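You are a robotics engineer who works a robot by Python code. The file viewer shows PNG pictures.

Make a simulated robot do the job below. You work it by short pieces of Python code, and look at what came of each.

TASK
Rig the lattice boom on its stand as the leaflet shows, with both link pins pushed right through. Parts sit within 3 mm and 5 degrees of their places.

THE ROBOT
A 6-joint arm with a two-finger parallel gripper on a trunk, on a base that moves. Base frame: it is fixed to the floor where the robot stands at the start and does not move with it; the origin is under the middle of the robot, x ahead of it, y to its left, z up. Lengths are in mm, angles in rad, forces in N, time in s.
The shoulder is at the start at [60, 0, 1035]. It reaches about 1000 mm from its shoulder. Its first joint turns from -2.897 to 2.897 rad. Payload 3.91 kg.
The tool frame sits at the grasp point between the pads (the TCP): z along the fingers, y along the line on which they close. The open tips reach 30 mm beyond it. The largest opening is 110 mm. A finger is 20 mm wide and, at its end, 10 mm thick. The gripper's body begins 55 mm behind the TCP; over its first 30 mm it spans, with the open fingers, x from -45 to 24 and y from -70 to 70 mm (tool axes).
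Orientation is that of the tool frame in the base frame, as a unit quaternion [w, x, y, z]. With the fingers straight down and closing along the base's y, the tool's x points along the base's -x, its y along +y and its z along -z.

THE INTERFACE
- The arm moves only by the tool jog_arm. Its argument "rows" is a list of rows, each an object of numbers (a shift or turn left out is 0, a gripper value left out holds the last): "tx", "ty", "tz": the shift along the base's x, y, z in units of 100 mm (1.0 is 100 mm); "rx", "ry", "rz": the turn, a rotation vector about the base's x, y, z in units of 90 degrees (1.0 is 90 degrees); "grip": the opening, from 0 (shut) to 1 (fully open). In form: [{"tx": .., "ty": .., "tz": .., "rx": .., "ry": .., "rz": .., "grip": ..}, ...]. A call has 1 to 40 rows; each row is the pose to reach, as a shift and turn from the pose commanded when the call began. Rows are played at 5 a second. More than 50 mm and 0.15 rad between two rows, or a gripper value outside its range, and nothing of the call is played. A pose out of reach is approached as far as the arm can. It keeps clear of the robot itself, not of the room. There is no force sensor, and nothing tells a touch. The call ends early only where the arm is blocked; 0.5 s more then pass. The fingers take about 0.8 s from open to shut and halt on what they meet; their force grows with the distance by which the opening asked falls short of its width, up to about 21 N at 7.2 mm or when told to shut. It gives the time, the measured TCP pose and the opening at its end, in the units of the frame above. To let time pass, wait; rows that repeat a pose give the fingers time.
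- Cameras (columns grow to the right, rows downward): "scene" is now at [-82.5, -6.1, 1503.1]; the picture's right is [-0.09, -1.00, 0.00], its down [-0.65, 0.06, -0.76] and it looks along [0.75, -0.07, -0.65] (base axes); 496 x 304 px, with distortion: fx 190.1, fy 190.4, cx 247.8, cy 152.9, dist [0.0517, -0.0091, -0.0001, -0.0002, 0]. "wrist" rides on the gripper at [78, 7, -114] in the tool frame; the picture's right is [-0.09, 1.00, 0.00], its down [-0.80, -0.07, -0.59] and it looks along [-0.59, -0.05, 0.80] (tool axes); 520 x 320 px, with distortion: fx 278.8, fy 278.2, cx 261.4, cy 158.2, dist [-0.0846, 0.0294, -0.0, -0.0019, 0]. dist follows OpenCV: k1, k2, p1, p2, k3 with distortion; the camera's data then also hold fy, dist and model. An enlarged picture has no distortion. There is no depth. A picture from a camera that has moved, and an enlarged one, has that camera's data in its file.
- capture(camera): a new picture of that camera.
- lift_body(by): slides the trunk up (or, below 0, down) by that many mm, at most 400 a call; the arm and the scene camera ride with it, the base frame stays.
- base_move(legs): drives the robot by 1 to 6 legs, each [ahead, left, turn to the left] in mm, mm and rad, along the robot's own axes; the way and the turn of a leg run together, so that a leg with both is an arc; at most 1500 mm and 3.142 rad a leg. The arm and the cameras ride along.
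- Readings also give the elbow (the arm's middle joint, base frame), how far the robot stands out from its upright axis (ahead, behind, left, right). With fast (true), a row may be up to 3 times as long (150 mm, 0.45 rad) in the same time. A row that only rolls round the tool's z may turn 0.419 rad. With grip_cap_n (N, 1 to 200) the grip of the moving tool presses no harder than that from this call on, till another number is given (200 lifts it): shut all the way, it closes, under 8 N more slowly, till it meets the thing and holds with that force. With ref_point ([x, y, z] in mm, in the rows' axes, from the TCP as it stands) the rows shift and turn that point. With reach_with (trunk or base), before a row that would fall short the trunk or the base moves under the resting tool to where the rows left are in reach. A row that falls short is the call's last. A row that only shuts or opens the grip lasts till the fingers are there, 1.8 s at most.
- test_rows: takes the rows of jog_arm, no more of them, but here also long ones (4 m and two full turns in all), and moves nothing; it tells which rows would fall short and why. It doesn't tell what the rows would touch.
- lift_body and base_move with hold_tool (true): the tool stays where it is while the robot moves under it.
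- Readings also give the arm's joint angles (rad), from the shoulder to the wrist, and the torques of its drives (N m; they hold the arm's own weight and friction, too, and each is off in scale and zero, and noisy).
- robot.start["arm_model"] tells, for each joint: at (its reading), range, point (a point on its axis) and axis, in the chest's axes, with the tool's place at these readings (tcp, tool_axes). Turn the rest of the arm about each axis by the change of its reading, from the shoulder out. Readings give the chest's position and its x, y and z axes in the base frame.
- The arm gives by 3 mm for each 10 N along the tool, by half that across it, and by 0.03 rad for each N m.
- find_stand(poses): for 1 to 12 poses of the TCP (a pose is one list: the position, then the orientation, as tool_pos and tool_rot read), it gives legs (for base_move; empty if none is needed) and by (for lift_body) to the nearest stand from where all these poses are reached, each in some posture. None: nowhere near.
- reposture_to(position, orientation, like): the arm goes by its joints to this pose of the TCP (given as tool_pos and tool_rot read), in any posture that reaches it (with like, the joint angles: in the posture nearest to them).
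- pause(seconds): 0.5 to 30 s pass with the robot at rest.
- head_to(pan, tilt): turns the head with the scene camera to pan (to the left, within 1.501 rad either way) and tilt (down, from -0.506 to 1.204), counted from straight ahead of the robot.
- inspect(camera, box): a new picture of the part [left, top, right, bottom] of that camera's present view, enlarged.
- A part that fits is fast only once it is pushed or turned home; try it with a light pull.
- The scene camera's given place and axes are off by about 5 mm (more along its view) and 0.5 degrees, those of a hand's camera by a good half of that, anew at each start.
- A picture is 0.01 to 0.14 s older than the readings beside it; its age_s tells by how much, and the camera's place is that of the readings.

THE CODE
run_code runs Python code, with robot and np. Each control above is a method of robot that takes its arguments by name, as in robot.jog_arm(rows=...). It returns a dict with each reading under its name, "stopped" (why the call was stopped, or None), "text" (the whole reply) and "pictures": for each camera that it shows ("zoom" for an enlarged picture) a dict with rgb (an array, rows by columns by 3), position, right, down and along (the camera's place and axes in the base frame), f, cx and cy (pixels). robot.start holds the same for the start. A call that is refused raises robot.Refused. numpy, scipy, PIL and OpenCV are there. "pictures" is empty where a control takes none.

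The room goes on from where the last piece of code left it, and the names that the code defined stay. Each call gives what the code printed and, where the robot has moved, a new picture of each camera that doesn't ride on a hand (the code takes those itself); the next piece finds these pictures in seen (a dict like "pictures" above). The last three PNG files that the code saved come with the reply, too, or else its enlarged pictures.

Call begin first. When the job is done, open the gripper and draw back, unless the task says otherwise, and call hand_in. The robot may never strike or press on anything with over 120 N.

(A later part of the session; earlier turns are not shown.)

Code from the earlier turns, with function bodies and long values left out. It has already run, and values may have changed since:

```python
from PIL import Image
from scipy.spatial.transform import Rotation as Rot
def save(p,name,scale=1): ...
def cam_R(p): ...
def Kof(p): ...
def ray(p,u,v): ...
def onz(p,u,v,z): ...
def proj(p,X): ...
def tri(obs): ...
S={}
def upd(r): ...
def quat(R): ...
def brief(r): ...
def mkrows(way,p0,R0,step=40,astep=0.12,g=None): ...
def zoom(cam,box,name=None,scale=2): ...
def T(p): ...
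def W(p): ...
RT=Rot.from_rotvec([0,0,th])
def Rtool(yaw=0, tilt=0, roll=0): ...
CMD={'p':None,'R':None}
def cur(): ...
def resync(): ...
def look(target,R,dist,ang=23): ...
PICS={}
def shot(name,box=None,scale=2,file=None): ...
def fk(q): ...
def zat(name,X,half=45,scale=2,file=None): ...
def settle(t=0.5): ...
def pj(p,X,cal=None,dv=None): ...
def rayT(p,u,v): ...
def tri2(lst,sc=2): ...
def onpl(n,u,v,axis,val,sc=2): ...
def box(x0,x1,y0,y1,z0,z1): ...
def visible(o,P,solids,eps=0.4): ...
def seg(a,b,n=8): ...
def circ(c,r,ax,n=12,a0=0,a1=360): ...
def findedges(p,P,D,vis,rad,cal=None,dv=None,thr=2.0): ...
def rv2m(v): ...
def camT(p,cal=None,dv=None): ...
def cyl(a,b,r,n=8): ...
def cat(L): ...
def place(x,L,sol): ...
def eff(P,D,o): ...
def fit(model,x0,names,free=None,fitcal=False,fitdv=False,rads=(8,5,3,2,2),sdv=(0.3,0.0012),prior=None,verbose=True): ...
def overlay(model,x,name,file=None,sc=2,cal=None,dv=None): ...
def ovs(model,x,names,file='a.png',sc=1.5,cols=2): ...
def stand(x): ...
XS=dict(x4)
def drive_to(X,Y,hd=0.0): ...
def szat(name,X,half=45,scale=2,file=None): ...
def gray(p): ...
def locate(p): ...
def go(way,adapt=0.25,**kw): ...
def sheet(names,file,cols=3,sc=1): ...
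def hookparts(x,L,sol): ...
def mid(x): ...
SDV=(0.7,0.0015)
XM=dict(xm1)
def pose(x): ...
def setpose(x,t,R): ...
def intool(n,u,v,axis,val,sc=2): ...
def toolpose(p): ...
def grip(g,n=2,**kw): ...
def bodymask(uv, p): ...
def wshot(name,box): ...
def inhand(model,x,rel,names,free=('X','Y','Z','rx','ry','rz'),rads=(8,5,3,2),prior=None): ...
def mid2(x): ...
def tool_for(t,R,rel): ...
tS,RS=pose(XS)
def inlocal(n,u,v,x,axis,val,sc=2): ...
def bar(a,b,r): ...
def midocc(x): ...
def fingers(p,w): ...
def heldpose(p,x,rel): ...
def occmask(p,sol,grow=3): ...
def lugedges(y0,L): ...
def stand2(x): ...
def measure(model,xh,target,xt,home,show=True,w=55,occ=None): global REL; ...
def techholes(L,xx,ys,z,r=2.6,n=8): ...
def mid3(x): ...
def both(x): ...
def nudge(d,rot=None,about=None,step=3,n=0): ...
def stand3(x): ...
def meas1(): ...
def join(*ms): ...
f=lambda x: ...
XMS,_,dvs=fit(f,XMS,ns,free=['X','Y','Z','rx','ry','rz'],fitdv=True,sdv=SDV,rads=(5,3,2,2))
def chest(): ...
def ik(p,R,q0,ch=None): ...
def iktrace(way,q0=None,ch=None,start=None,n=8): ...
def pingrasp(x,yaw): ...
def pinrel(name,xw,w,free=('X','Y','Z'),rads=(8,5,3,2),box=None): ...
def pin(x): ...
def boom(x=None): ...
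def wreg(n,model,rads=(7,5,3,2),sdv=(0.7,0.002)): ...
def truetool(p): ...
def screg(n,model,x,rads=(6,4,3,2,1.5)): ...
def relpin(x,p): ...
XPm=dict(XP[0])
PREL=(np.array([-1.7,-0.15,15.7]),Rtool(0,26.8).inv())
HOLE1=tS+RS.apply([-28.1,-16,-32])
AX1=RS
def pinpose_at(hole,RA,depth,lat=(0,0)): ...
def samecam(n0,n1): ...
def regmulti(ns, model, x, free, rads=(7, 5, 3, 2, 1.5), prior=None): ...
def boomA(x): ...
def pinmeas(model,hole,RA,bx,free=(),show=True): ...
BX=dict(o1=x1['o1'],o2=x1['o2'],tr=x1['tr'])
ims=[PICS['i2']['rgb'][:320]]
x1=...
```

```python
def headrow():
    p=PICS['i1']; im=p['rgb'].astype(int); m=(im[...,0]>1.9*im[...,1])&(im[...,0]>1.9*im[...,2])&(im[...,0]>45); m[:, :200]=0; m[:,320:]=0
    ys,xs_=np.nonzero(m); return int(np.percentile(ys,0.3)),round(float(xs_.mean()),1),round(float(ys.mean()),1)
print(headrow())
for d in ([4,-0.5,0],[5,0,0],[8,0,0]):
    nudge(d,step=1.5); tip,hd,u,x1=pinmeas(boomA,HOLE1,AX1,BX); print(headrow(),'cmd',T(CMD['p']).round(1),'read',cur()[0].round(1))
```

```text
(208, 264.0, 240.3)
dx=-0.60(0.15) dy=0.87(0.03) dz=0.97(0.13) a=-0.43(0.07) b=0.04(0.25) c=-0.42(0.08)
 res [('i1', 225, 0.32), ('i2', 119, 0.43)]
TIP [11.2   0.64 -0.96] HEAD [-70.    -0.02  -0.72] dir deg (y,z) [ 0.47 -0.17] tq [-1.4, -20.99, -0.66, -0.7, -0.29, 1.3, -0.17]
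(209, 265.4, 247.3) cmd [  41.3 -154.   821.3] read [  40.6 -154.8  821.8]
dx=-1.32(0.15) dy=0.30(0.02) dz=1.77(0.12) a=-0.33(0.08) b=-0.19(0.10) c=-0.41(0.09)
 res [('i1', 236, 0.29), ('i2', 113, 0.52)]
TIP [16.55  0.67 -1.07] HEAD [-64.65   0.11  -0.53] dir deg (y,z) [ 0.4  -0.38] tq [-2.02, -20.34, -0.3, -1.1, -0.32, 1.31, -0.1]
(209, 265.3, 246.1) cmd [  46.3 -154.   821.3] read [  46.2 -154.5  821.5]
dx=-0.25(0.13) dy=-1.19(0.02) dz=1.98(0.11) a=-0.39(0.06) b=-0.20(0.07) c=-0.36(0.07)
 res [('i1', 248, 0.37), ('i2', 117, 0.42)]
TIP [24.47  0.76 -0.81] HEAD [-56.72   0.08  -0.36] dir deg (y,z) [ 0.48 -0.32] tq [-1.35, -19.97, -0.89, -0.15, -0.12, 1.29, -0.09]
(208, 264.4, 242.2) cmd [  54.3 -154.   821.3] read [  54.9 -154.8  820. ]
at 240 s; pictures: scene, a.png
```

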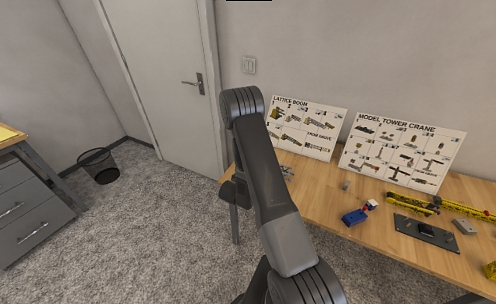

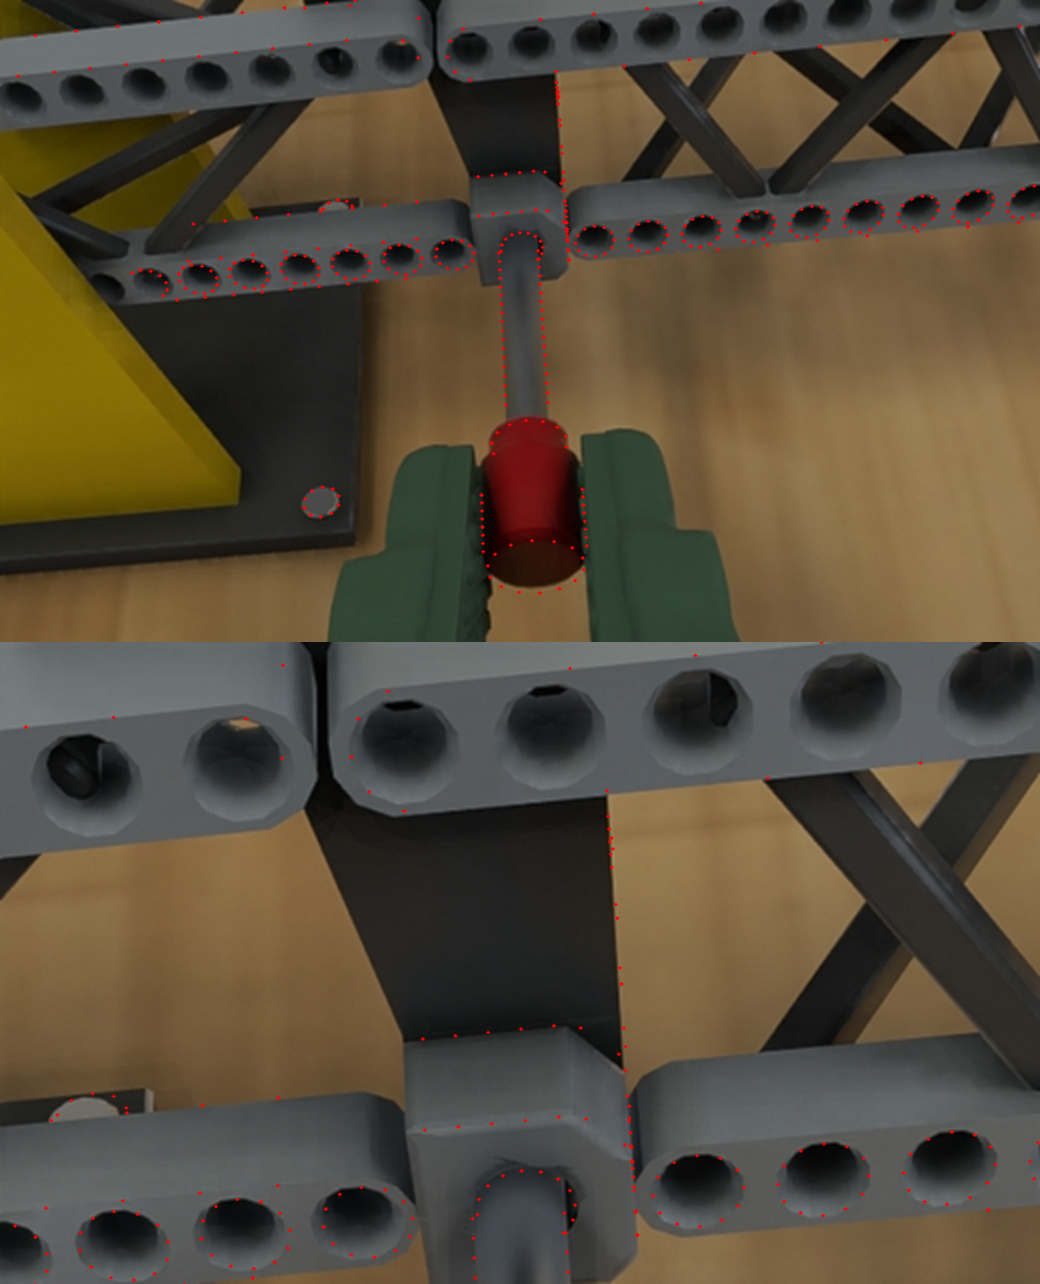

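```python
nudge([7,-0.4,0],rot=[0,-0.15,-0.25],about=HOLE1,step=1.5); tip,hd,u,x1=pinmeas(boomA,HOLE1,AX1,BX); print(headrow())
for d in ([7,0,0],[5,0,0],[6,0,0]):
    nudge(d,step=1.5); tip,hd,u,x1=pinmeas(boomA,HOLE1,AX1,BX); print(headrow(),'cmd',T(CMD['p']).round(1),'read',cur()[0].round(1))
    if headrow()[0]>212 or T(CMD['p'])[0]-cur()[0][0]>3: break
```

```text
dx=0.98(0.12) dy=0.35(0.03) dz=1.29(0.10) a=-0.37(0.06) b=-0.44(0.06) c=-0.50(0.07)
 res [('i1', 267, 0.35), ('i2', 86, 0.5)]
TIP [31.46  0.76 -1.31] HEAD [-49.73   0.47  -0.5 ] dir deg (y,z) [ 0.21 -0.57] tq [-2.21, -21.29, -0.48, -2.15, -0.46, 1.18, -0.13]
(209, 265.4, 248.0)
dx=-0.38(0.14) dy=-0.08(0.04) dz=0.64(0.12) a=0.12(0.06) b=-0.01(0.05) c=0.02(0.06)
 res [('i1', 257, 0.36), ('i2', 47, 0.37)]
TIP [37.12  0.24 -0.88] HEAD [-44.08   0.4   -0.9 ] dir deg (y,z) [-0.11  0.01] tq [-0.76, -20.5, -0.5, -0.78, -0.07, 1.09, -0.07]
(208, 265.2, 246.2) cmd [  68.3 -154.1  821.1] read [  68.5 -154.4  820. ]
dx=0.37(0.12) dy=0.05(0.03) dz=0.72(0.10) a=0.00(0.05) b=0.03(0.06) c=-0.01(0.07)
 res [('i1', 267, 0.37), ('i2', 49, 0.4)]
TIP [41.53  0.46 -0.56] HEAD [-39.67   0.52  -0.37] dir deg (y,z) [-0.04 -0.13] tq [-1.45, -20.72, -0.67, -1.08, -0.22, 1.16, -0.06]
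(208, 265.3, 248.5) cmd [  73.3 -154.1  821.1] read [  72.1 -154.   821.1]
dx=0.36(0.11) dy=0.06(0.03) dz=0.32(0.09) a=-0.10(0.08) b=-0.01(0.08) c=-0.13(0.09)
 res [('i1', 286, 0.34), ('i2', 49, 0.25)]
TIP [47.93  0.35 -0.3 ] HEAD [-33.27   0.58  -0.06] dir deg (y,z) [-0.16 -0.17] tq [-2.35, -21.44, -0.51, -2.07, -0.49, 1.3, -0.01]
(208, 265.3, 246.7) cmd [  79.3 -154.1  821.1] read [  78.6 -154.4  821.3]
at 247 s; pictures: scene, a.png
```

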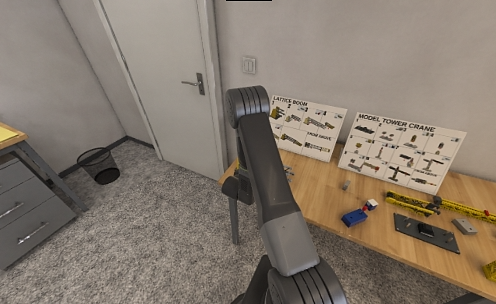

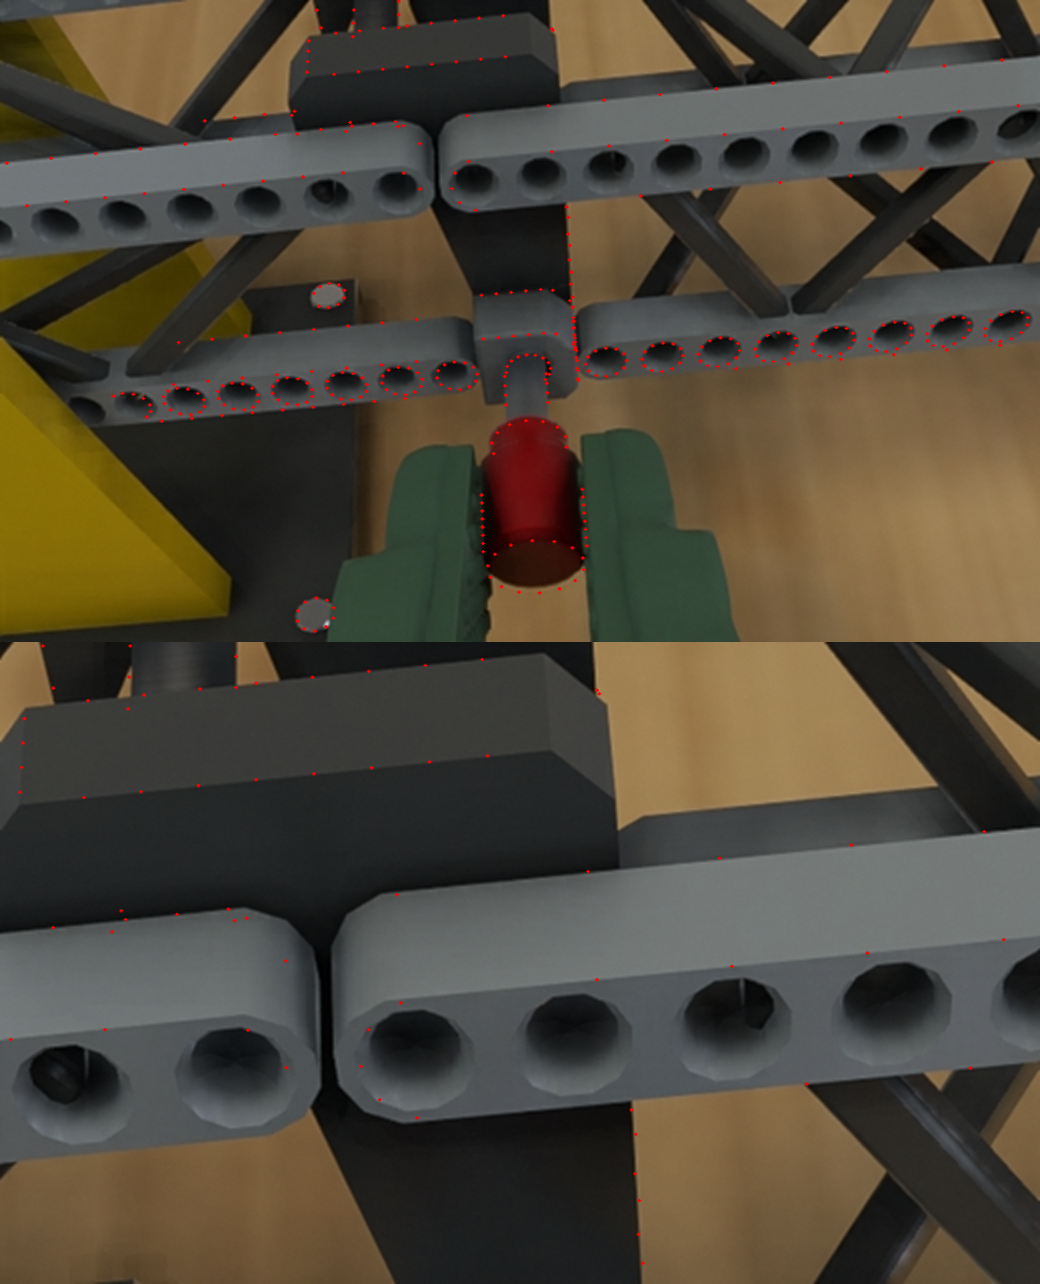

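```python
for d in ([5,-0.2,0],[5,0,0],[3,0,0]):
    nudge(d,step=1.5); tip,hd,u,x1=pinmeas(boomA,HOLE1,AX1,BX); print(headrow(),'cmd',T(CMD['p']).round(1),'read',cur()[0].round(1))
    if headrow()[0]>212 or T(CMD['p'])[0]-cur()[0][0]>3: break
shot('w',[215,55,315,135],2,'b.png');
```

```text
dx=1.38(0.09) dy=-0.69(0.03) dz=0.95(0.08) a=-0.40(0.07) b=-0.17(0.08) c=-0.41(0.07)
 res [('i1', 309, 0.35), ('i2', 59, 0.45)]
TIP [54.2   0.42 -0.3 ] HEAD [-26.99  -0.26   0.13] dir deg (y,z) [ 0.48 -0.31] tq [-1.11, -20.88, 0.19, -1.31, 0.02, 1.23, -0.11]
(208, 265.3, 248.5) cmd [  84.3 -154.3  821.1] read [  84.7 -154.6  821.6]
dx=0.84(0.10) dy=0.07(0.04) dz=-0.40(0.09) a=-0.13(0.08) b=0.01(0.08) c=-0.10(0.08)
 res [('i1', 268, 0.34), ('i2', 55, 0.31)]
TIP [58.8   0.48 -0.4 ] HEAD [-22.4    0.38  -0.26] dir deg (y,z) [ 0.07 -0.1 ] tq [-1.28, -20.91, -0.59, -0.82, 0.0, 1.26, -0.03]
(208, 265.2, 248.7) cmd [  89.3 -154.3  821.1] read [  89.5 -153.2  820.9]
dx=-0.17(0.10) dy=0.07(0.04) dz=0.79(0.09) a=0.04(0.09) b=0.04(0.07) c=-0.11(0.09)
 res [('i1', 259, 0.36), ('i2', 50, 0.27)]
TIP [60.91  0.01 -0.28] HEAD [-20.29  -0.    -0.11] dir deg (y,z) [ 0.01 -0.12] tq [-0.6, -21.04, -0.55, -0.98, -0.04, 1.16, -0.17]
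(209, 265.2, 248.2) cmd [  92.3 -154.3  821.1] read [  91.9 -154.2  822.4]
at 252 s; pictures: scene, a.png, b.png
```

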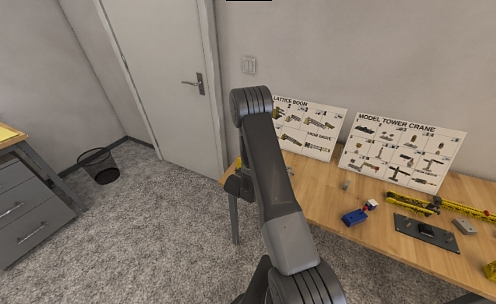

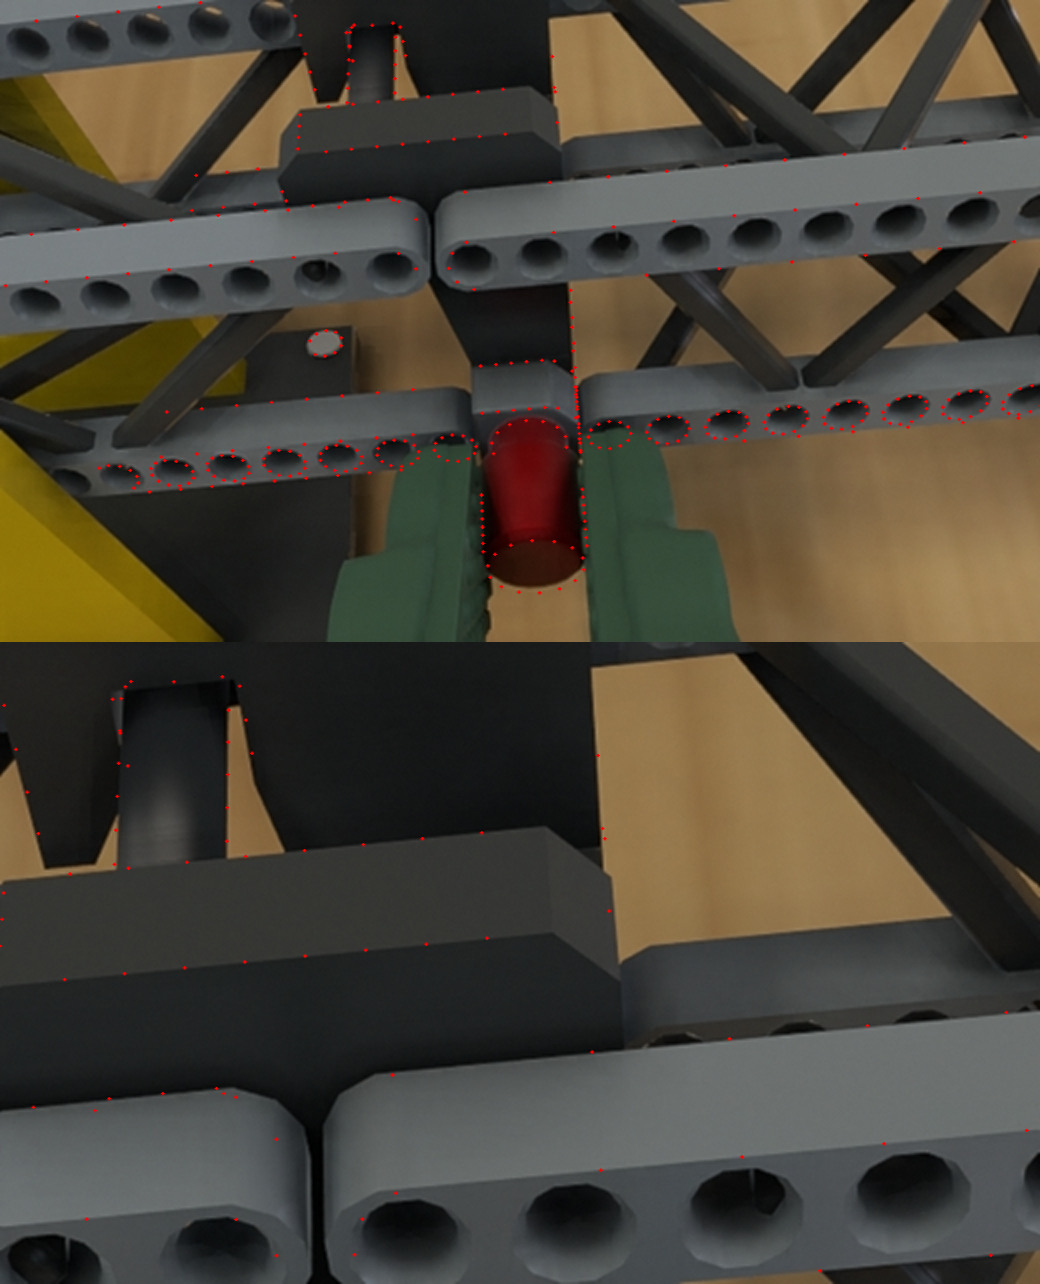

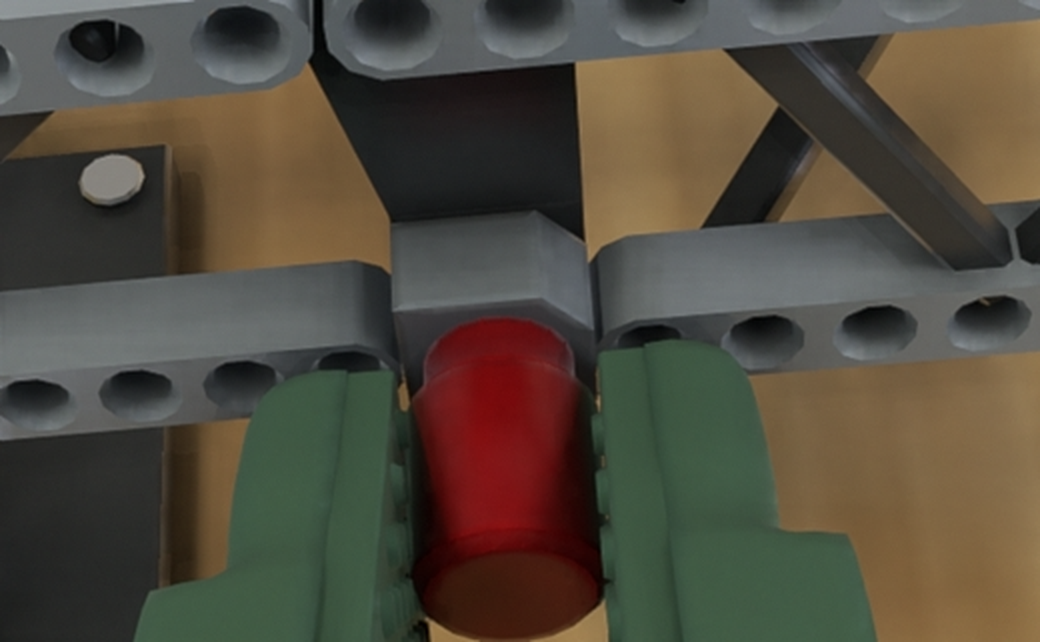

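```python
nudge([2,0,0],step=1); tip,hd,u,x1=pinmeas(boomA,HOLE1,AX1,BX,show=False); print(headrow(),'cmd',T(CMD['p']).round(1),'read',cur()[0].round(1))
```

```text
dx=0.62(0.10) dy=-0.86(0.04) dz=0.62(0.09) a=-0.25(0.09) b=0.02(0.08) c=-0.24(0.09)
 res [('i1', 262, 0.4), ('i2', 49, 0.35)]
TIP [60.94  0.68 -0.48] HEAD [-20.26   0.23  -0.07] dir deg (y,z) [ 0.32 -0.29] tq [0.88, -22.42, -0.93, -2.4, 0.29, 1.83, -0.08]
(209, 265.2, 248.5) cmd [  94.3 -154.3  821.1] read [  91.9 -154.   822.5]
at 253 s; pictures: scene, 555_zoom.png, 556_zoom.png
```

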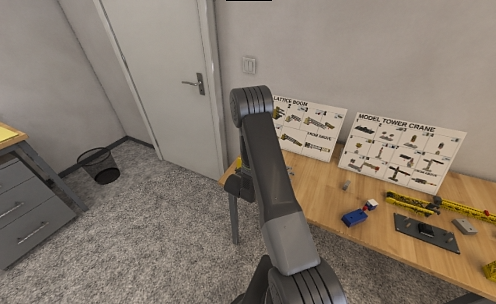

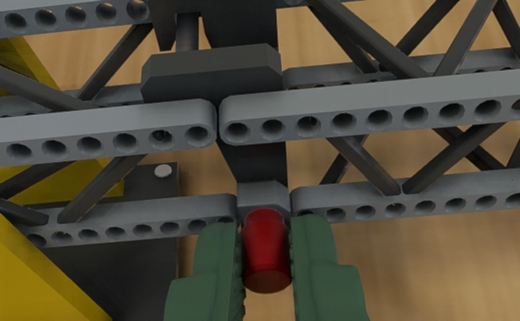

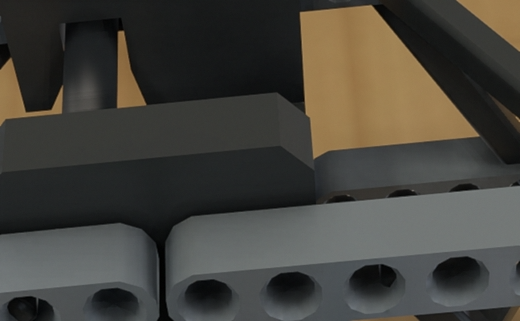

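```python
nudge([-1.2,0,0],step=1); grip(0.16); grip(0.3)
nudge([-30,0,6],step=6)
R=RT.inv()*CMD['R']
go([([30,-155,890],R),([30,-155,970],Rtool(180,-25))],astep=0.1,g=0.3)
go([look(tS+[0,-16,-32],Rtool(180,20),290)],g=1.0)
zat('v1',tS+[0,-16,-32],75,file='a.png');
```

```text
width 17.8 None
width 32.9 None
at [  29.7 -155.3  968.9] err [-0.3 -0.3 -1.1] [0.13 0.22 0.25] w 32.9 stop None q [-0.962, 0.574, 0.0, 1.801, -0.642, 0.59, -1.709]
at [ 241.6 -159.4  942.1] err [ 3.1  0.  -1.5] [0.07 0.3  0.35] w 109.9 stop None q [-0.557, 1.203, 0.0, 0.476, 0.178, 1.768, -2.616]
at 265 s; pictures: scene, a.png
```

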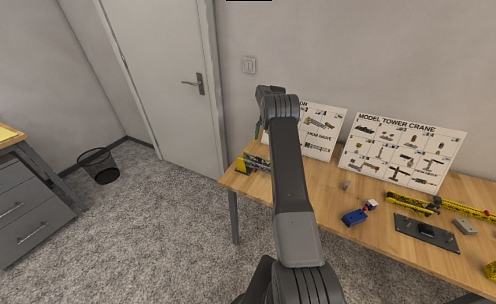

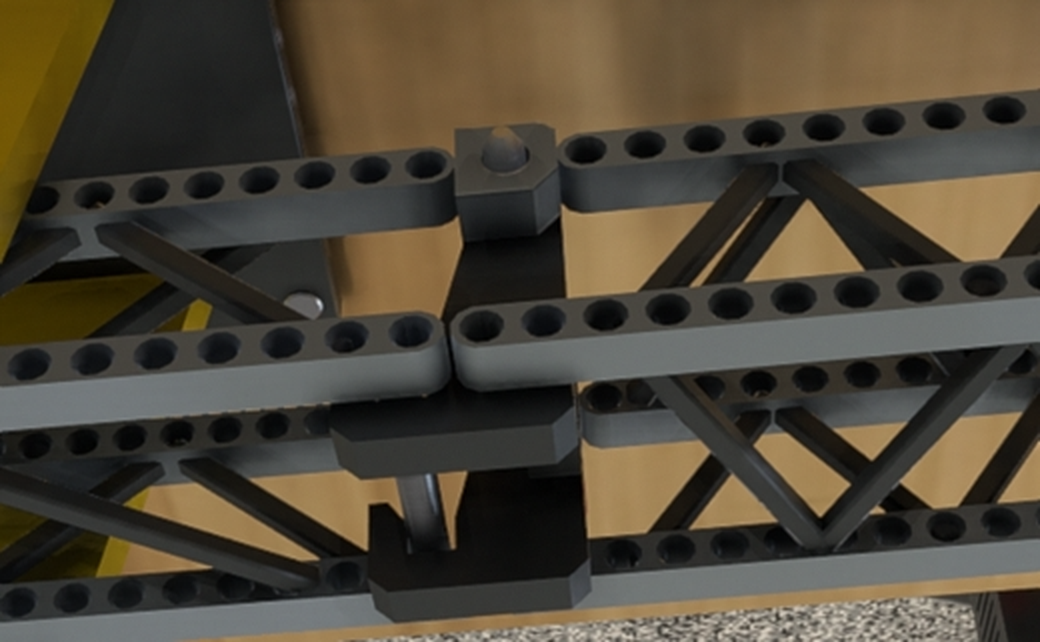

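```python
go([([150,-200,1020],Rtool(130,0)),([100,-400,1050],Rtool(40,0))])
drive_to(-420,-650)
go([([200,-800,1030],Rtool(-20,0))],adapt=0.6); shot('w',None,2,'a.png')
robot.head_to(pan=0.3,tilt=0.75);
```

```text
at [  97.2 -402.2 1051.5] err [-2.8 -2.2  1.5] [0.   0.   0.05] w 109.9 stop None q [-0.33, 0.454, 0.0, 1.518, 0.002, 1.171, -0.401]
base [-413.837 -645.641    0.   ] 0.0050000000000000044 None tool [  95.221 -557.043 1051.4  ]
at [ 200.  -797.5 1032.4] err [-0.   2.5  2.4] [-0.27  0.18  0.05] w 109.9 stop None q [0.157, 0.71, 0.0, 1.166, -0.005, 1.265, 0.199]
at 277 s; pictures: scene, a.png
```

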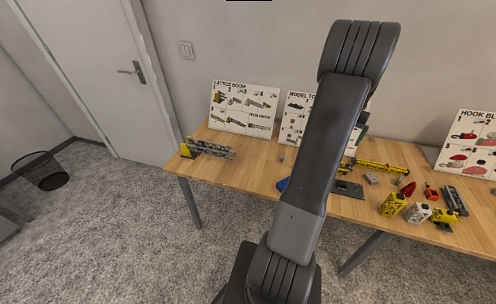

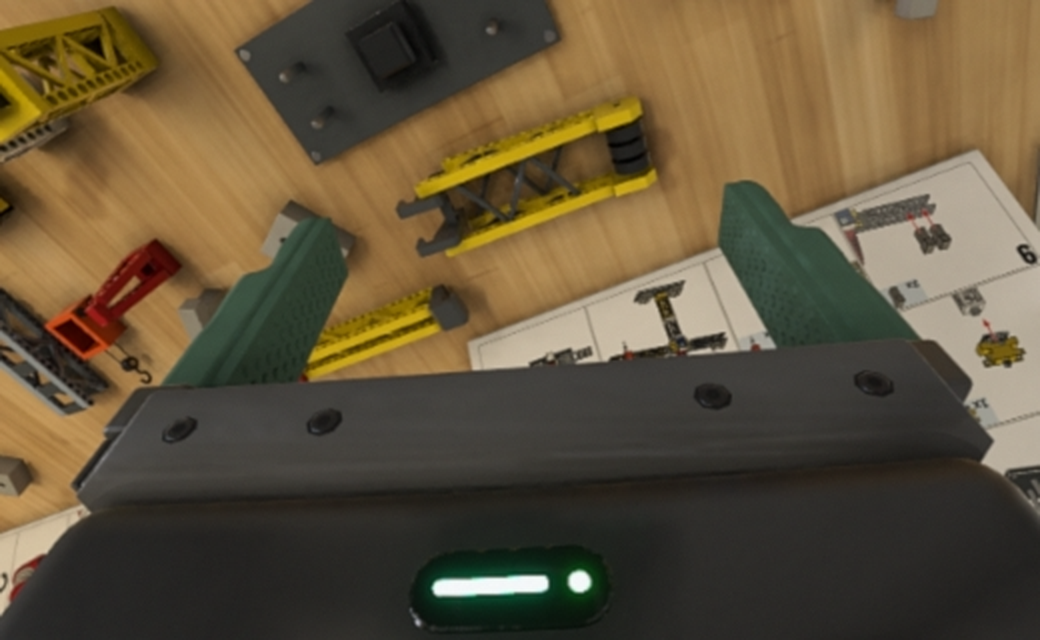

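```python
for n,uv,z in [('hookN',(400,208),805),('hookF',(420,247),805),('sheave',(628,147),775),('jib',(452,310),790)]: print(n,onpl('w',*uv,2,z))
C=[280,-830,785]
ns=[]
for i,(y,t,dd) in enumerate([(0,0,320),(-25,35,300),(-90,0,330),(-90,25,320),(-135,10,320)]):
    tg=look(C,Rtool(y,t),dd)
    try: go(tg)
    except RuntimeError: continue
    n='e%d'%i; p=zat(n,C,105,scale=0); p['mask']=occmask(p,fingers(p,110)); ns.append(n)
sheet(ns,'a.png',2,1.5)
```

```text
hookN [ 241.1  -911.85  805.  ]
hookF [ 272.56 -915.45  805.  ]
sheave [ 278.5 -759.1  775. ]
jib [ 338.32 -929.15  790.  ]
at [ 233.2 -824.9  962.9] err [ 0.2 -0.7 -2.4] [0.13 0.3  0.07] w 109.9 stop None q [0.195, 0.869, 0.0, 1.084, 0.002, 1.19, -0.194]
would fall short: row 5, 6 (row 5: the arm can't take that pose from this posture; short by 3.0 mm and 0.017 rad; another posture of the arm reaches the last pose; with reach_with the robot looks for a place from which the rows are in reach)
at [ 285.  -780.7  974.1] err [-1.2 -1.6 -0.4] [-0.12  0.3  -0.19] w 109.9 stop None q [0.112, 0.946, 0.0, 0.906, -0.003, 1.292, 1.466]
at [ 287.3 -712.1  928.3] err [ 1.6 -0.8 -0.3] [-0.09 -0.14  0.07] w 109.9 stop None q [-0.117, 1.0, 0.0, 1.082, -0.48, 1.157, 1.913]
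at [ 337.7 -780.3  955.8] err [-1.2 -1.   1.4] [-0.14 -0.16 -0.12] w 109.9 stop None q [0.068, 1.154, 0.0, 0.572, -0.133, 1.529, 2.307]
at 287 s; pictures: scene, a.png
```

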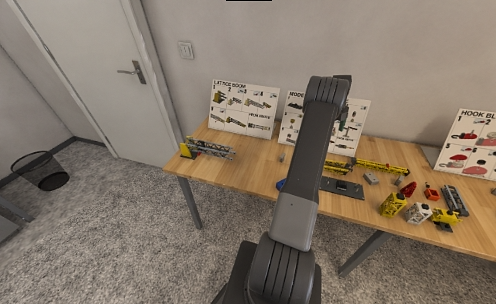

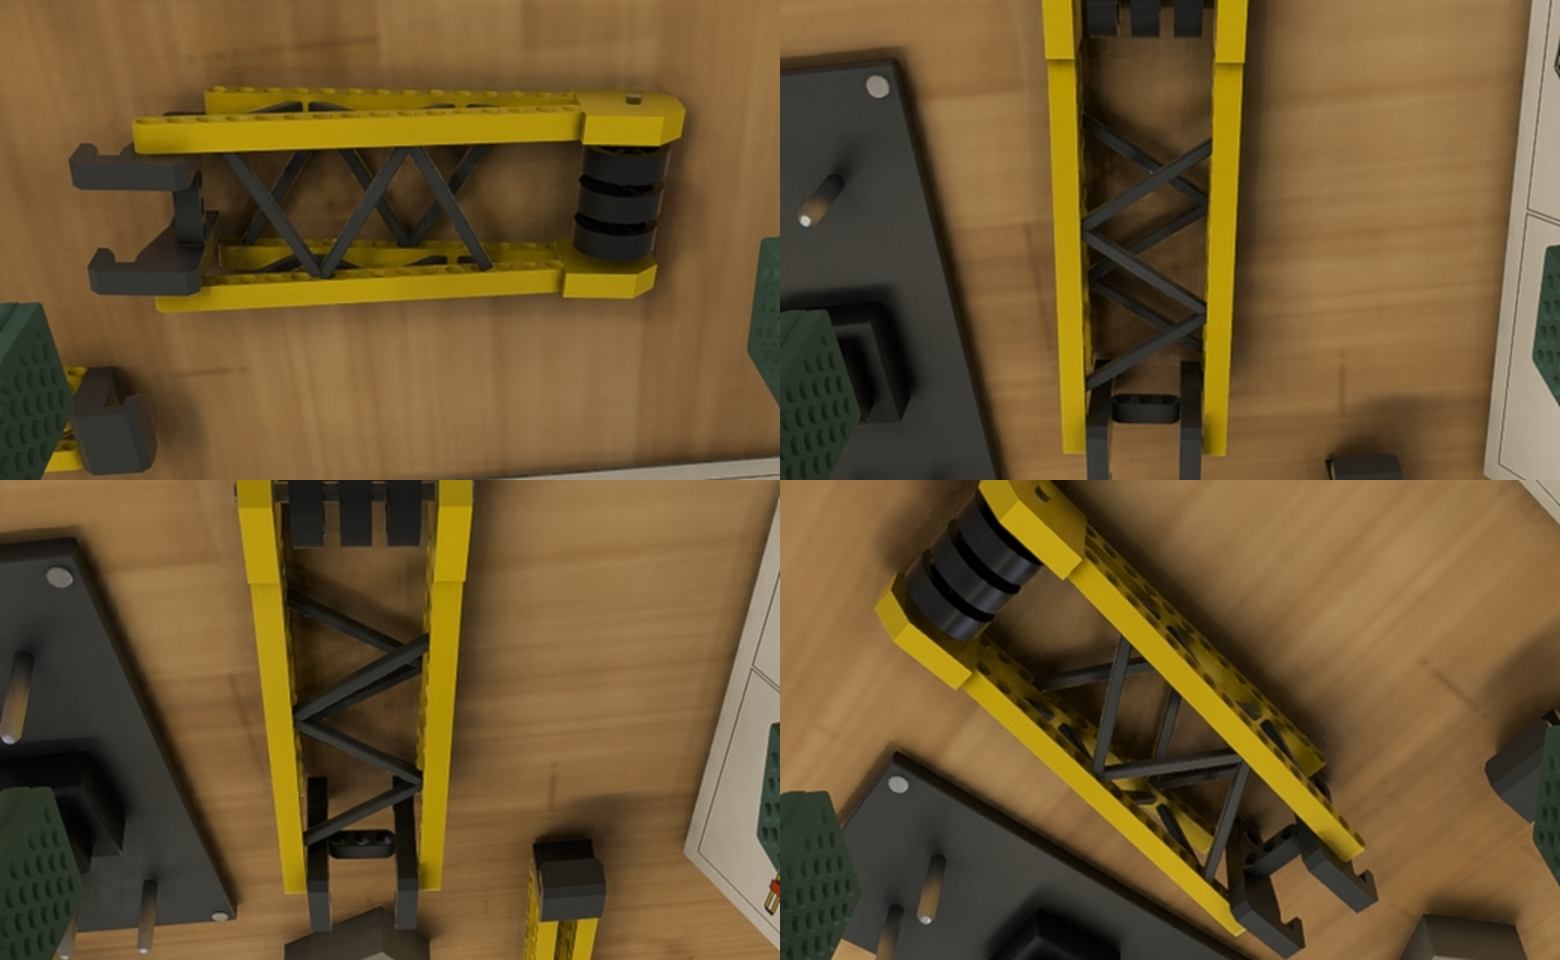

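```python
def head(x):
    L=[];sol=[]
    zu=lambda y: x['z0']+x['sl']*(y+12)/100.
    zl=lambda y: -32+x['sl2']*(y+27)/100.
    for s in (-1,1):
        ci,co=s*x['ci'],s*x['co']; ye=x['ye']
        sol+=[np.array([[xx,y,zu(y)+dz] for xx in (ci,co) for y in (-8.3,ye) for dz in (-3.7,3.7)]),np.array([[xx,y,zl(y)+dz] for xx in (ci,co) for y in (-23.5,ye) for dz in (-3.7,3.7)]),box(s*19.6,s*28.4,ye-30,ye,-39,x['zc'])]
        for xx in (ci,co):
            L+=[seg([xx,-12,zu(-12)+3.7],[xx,-65,zu(-65)+3.7],9),seg([xx,-65,zu(-65)+3.7],[xx,ye,zu(ye)+3.7],9)]
        L+=[seg([co,-12,zu(-12)-3.7],[co,ye,zu(ye)-3.7],14),seg([co,-28,zl(-28)-3.7],[co,ye,zl(ye)-3.7],12),seg([s*12,-23,-39],[s*19.4,-23,-39],5)]
    hookparts(x,L,sol)
    return place(x,L,sol)
print(tri2([('e0',166,175),('e4',1300-780,912-480)],1.5))
print('hook front far',tri2([('e0',92,294),('e3',415,450),('e4',1361-780,911-480)],1.5))
print('hook front near',tri2([('e0',73,172),('e3',309,450)],1.5))
print('cheek',tri2([('e0',564,297),('e2',1245-780,64),('e3',466,102),('e4',1082-780,564-480)],1.5),tri2([('e0',583,113),('e2',1047-780,60),('e3',247,103),('e4',957-780,689-480)],1.5))
```

```text
(array([ 253.2 , -898.84,  799.24]), [[-14.1, 11.2], [-13.8, -5.6]])
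hook front far (array([ 276.87, -915.96,  810.74]), [[4.5, -2.0], [-2.9, 1.8], [5.2, -0.8]])
hook front near (array([ 240.89, -913.26,  808.81]), [[1.1, -4.5], [2.9, 1.5]])
cheek (array([ 303.63, -778.59,  788.2 ]), [[-0.5, 1.1], [-3.3, -0.9], [0.6, 1.0], [0.9, -1.8]]) (array([ 247.71, -772.92,  786.  ]), [[0.1, 1.2], [-3.8, -0.2], [2.3, -0.9], [1.0, 0.1]])
at 287 s; pictures: none, as the robot has not moved
```

```python
XH={k:XM[k] for k in XM if k not in ('L','ly','t0')}
XH.update(X=259.8,Y=-906.8,Z=798.3,rx=0,ry=0,rz=173.3,z0=-0.3,sl=14,sl2=0,ye=-132,zc=-11)
XH,_,dvs=fit(head,XH,ns,free=['X','Y','Z','rz','sl'],fitdv=True,sdv=SDV,rads=(9,7,5,3))
XH,_,dvs=fit(head,XH,ns,free=['X','Y','Z','rz','rx','ry','sl','z0','sl2','hb','hf','s0','s1','st','hi','ho'],fitdv=True,sdv=SDV,rads=(4,3,2,2))
for n,dv in zip(ns,dvs): PICS[n]['dv']=dv
ovs(head,XH,ns,'b.png')
```

```text
X=260.63(0.39) Y=-908.62(0.43) Z=798.87(0.46) rz=173.54(0.05) sl=14.84(0.28)
 res [('e0', 190, 0.2), ('e2', 162, 0.28), ('e3', 208, 0.29), ('e4', 196, 0.18)]
 dv [0.51 0.85 0.5  0.28]
X=260.72(0.39) Y=-908.78(0.54) Z=798.78(0.50) rz=173.57(0.06) rx=0.41(0.61) ry=0.23(0.11) sl=14.22(1.15) z0=0.13(0.24) sl2=-1.85(1.51) hb=-23.37(0.28) hf=8.71(0.40) s0=-4.18(0.43) s1=2.41(0.45) st=3.33(0.40) hi=12.03(0.05) ho=19.44(0.06)
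 res [('e0', 192, 0.18), ('e2', 167, 0.24), ('e3', 204, 0.29), ('e4', 193, 0.18)]
 dv [0.5  0.84 0.56 0.29]
at 287 s; pictures: b.png
```

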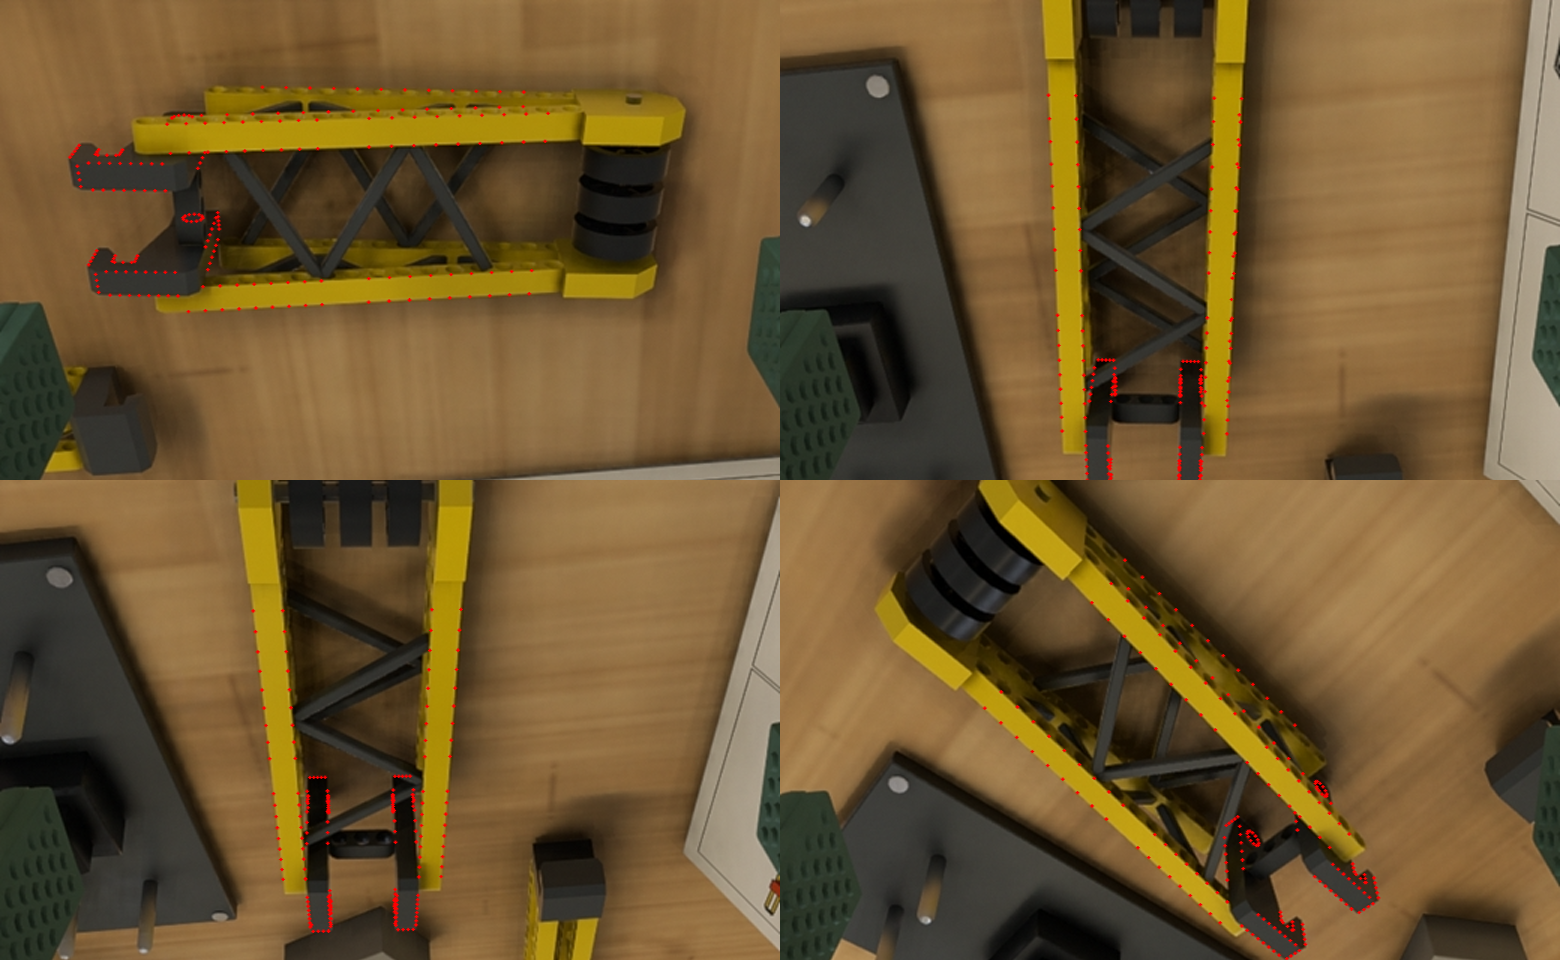

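```python
XH.update({k:XM[k] for k in ('hb','hf','s0','s1','st','hi','ho')}); XH.update(sl2=0)
for n in ns: PICS[n].pop('dv')
XH,_,dvs=fit(head,XH,ns,free=['X','Y','Z','rz','rx','ry','sl','z0'],fitdv=True,sdv=SDV,rads=(3,2,2))
for n,dv in zip(ns,dvs): PICS[n]['dv']=dv
print('peg',tri2([('e2',25,220),('e3',8,258),('e4',926-780,920-480)],1.5))
tH,RH=pose(XH)
Rg=Rtool(XH['rz']+90-360,25); zg=Rg.apply([0,0,1])
Gp=tH+RH.apply([0,-53,-5])-16*zg; print(Gp)
go([(Gp-zg*60+[0,0,50],Rg)],g=0.7)
go([(Gp-zg*42+[0,0,3],Rg)],step=20)
p=wshot('e7',[160,20,360,183]); p['mask']=occmask(p,fingers(p,77))
x,_,dv=fit(head,XH,['e7'],free=['X','Y','Z','rz'],rads=(8,5,3,2))
t,R=toolpose(p); print('origin in tool',R.inv().apply(pose(x)[0]-t),'planned',Rg.inv().apply(tH-T(CMD['p'])))
overlay(head,x,'e7','a.png');
```

```text
X=260.72(0.39) Y=-908.70(0.44) Z=798.77(0.47) rz=173.57(0.06) rx=-0.18(0.23) ry=0.22(0.11) sl=15.37(0.47) z0=0.04(0.23)
 res [('e0', 191, 0.19), ('e2', 161, 0.24), ('e3', 205, 0.27), ('e4', 198, 0.2)]
 dv [0.48 0.83 0.54 0.38]
peg (array([ 170.29, -807.9 ,  798.98]), [[-0.3, 0.8], [0.2, 0.3], [-0.5, -0.8]])
[ 267.433 -849.301  808.434]
at [ 270.4 -823.8  913.7] err [0.1 0.3 0.9] [ 0.12  0.2  -0.11] w 76.8 stop None q [0.059, 1.021, 0.0, 1.093, -0.49, 1.108, 1.869]
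at [ 268.1 -831.9  848.5] err [-1.4 -0.2 -1. ] [ 0.11  0.18 -0.21] w 76.8 stop None q [0.073, 1.115, 0.0, 1.11, -0.522, 1.005, 1.923]
X=261.10(0.07) Y=-908.98(0.30) Z=797.49(0.20) rz=173.55(0.06)
 res [('e7', 179, 0.23)]
origin in tool [-49.797   0.231  78.793] planned [-48.835   0.316  78.502]
at 291 s; pictures: scene, a.png
```

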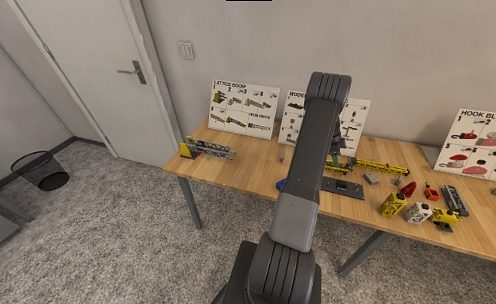

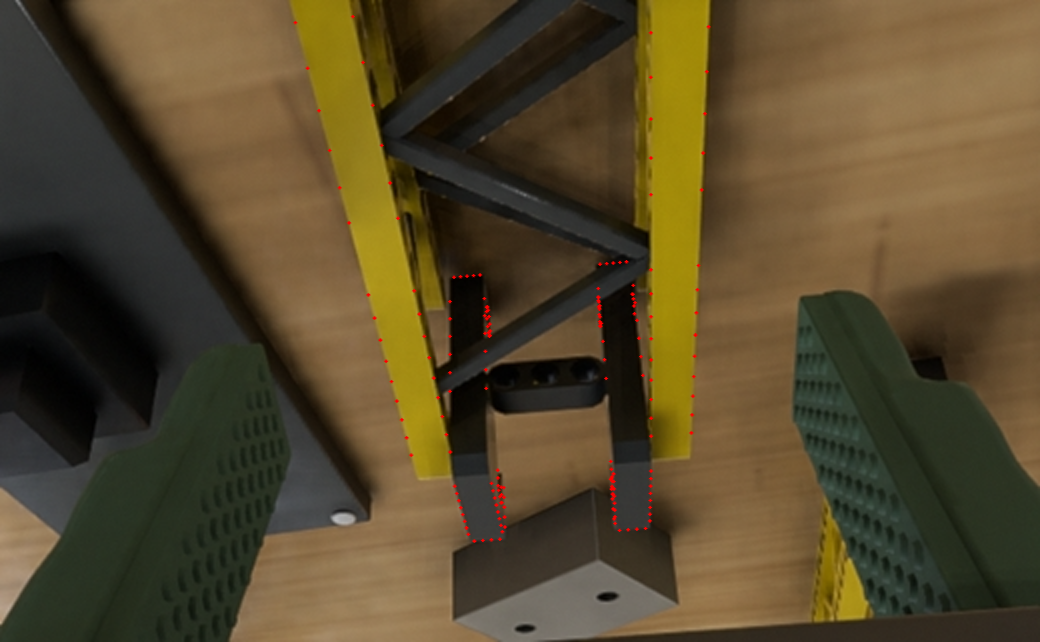

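```python
go([(Gp-zg*18,Rg)],step=12); go([(Gp,Rg)],step=8)
grip(0.6); grip(0.0)
p=wshot('e8',[150,10,380,185]); p['mask']=occmask(p,fingers(p,55),1)
x,_,dv=fit(head,XH,['e8'],free=['X','Y','Z','rz'],rads=(8,5,3,2))
t,R=toolpose(p); a_,b_=pose(x); REL0=(R.inv().apply(a_-t),R.inv()*b_)
go([(Gp+[0,0,25],Rg)],step=8); go([(Gp+[-10,10,160],Rg)],step=30)
wshot('h1',[130,0,390,190]); wshot('h2',[205,100,325,185]); samecam('h1','h2')
REL,x=inhand(head,XH,REL0,['h1','h2'])
print(REL0[0],REL0[1].as_euler('xyz',degrees=True)); print(REL[0],REL[1].as_euler('xyz',degrees=True)); print(Rg.inv().apply(tH-Gp))
ovs(head,x,['h1','h2'],'a.png',sc=2,cols=1)
```

```text
at [ 267.8 -842.1  824.7] err [-0.5 -0.4 -0. ] [ 0.11  0.18 -0.21] w 76.8 stop None q [0.091, 1.155, 0.0, 1.107, -0.538, 0.967, 1.93]
at [ 267.9 -850.6  808.9] err [ 0.4 -1.3  0.5] [-0.04 -0.07  0.11] w 76.8 stop None q [0.103, 1.182, 0.0, 1.108, -0.555, 0.932, 1.937]
width 66.0 None
width 54.8 None
X=260.52(0.07) Y=-908.48(0.26) Z=797.53(0.14) rz=173.60(0.05)
 res [('e8', 126, 0.24)]
at [ 266.8 -849.3  831.7] err [-0.6  0.  -1.7] [0.02 0.05 0.19] w 54.8 stop None q [0.101, 1.145, 0.0, 1.105, -0.538, 0.97, 1.911]
at [ 255.6 -839.1  966.4] err [-1.8  0.2 -2. ] [0.06 0.13 0.06] w 54.8 stop None q [0.086, 0.927, 0.0, 1.108, -0.476, 1.166, 1.805]
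X=250.66(0.05) Y=-899.18(0.23) Z=956.65(0.15) rx=0.11(0.19) ry=0.08(0.09) rz=173.73(0.04)
 res [('h1', 134, 0.34), ('h2', 94, 0.19)]
[-49.887  -0.388  33.442] [154.95   -0.296 -89.821]
[-49.842  -0.278  33.341] [155.031  -0.181 -89.965]
[-50.091  -0.019  34.025]
at 301 s; pictures: scene, a.png
```

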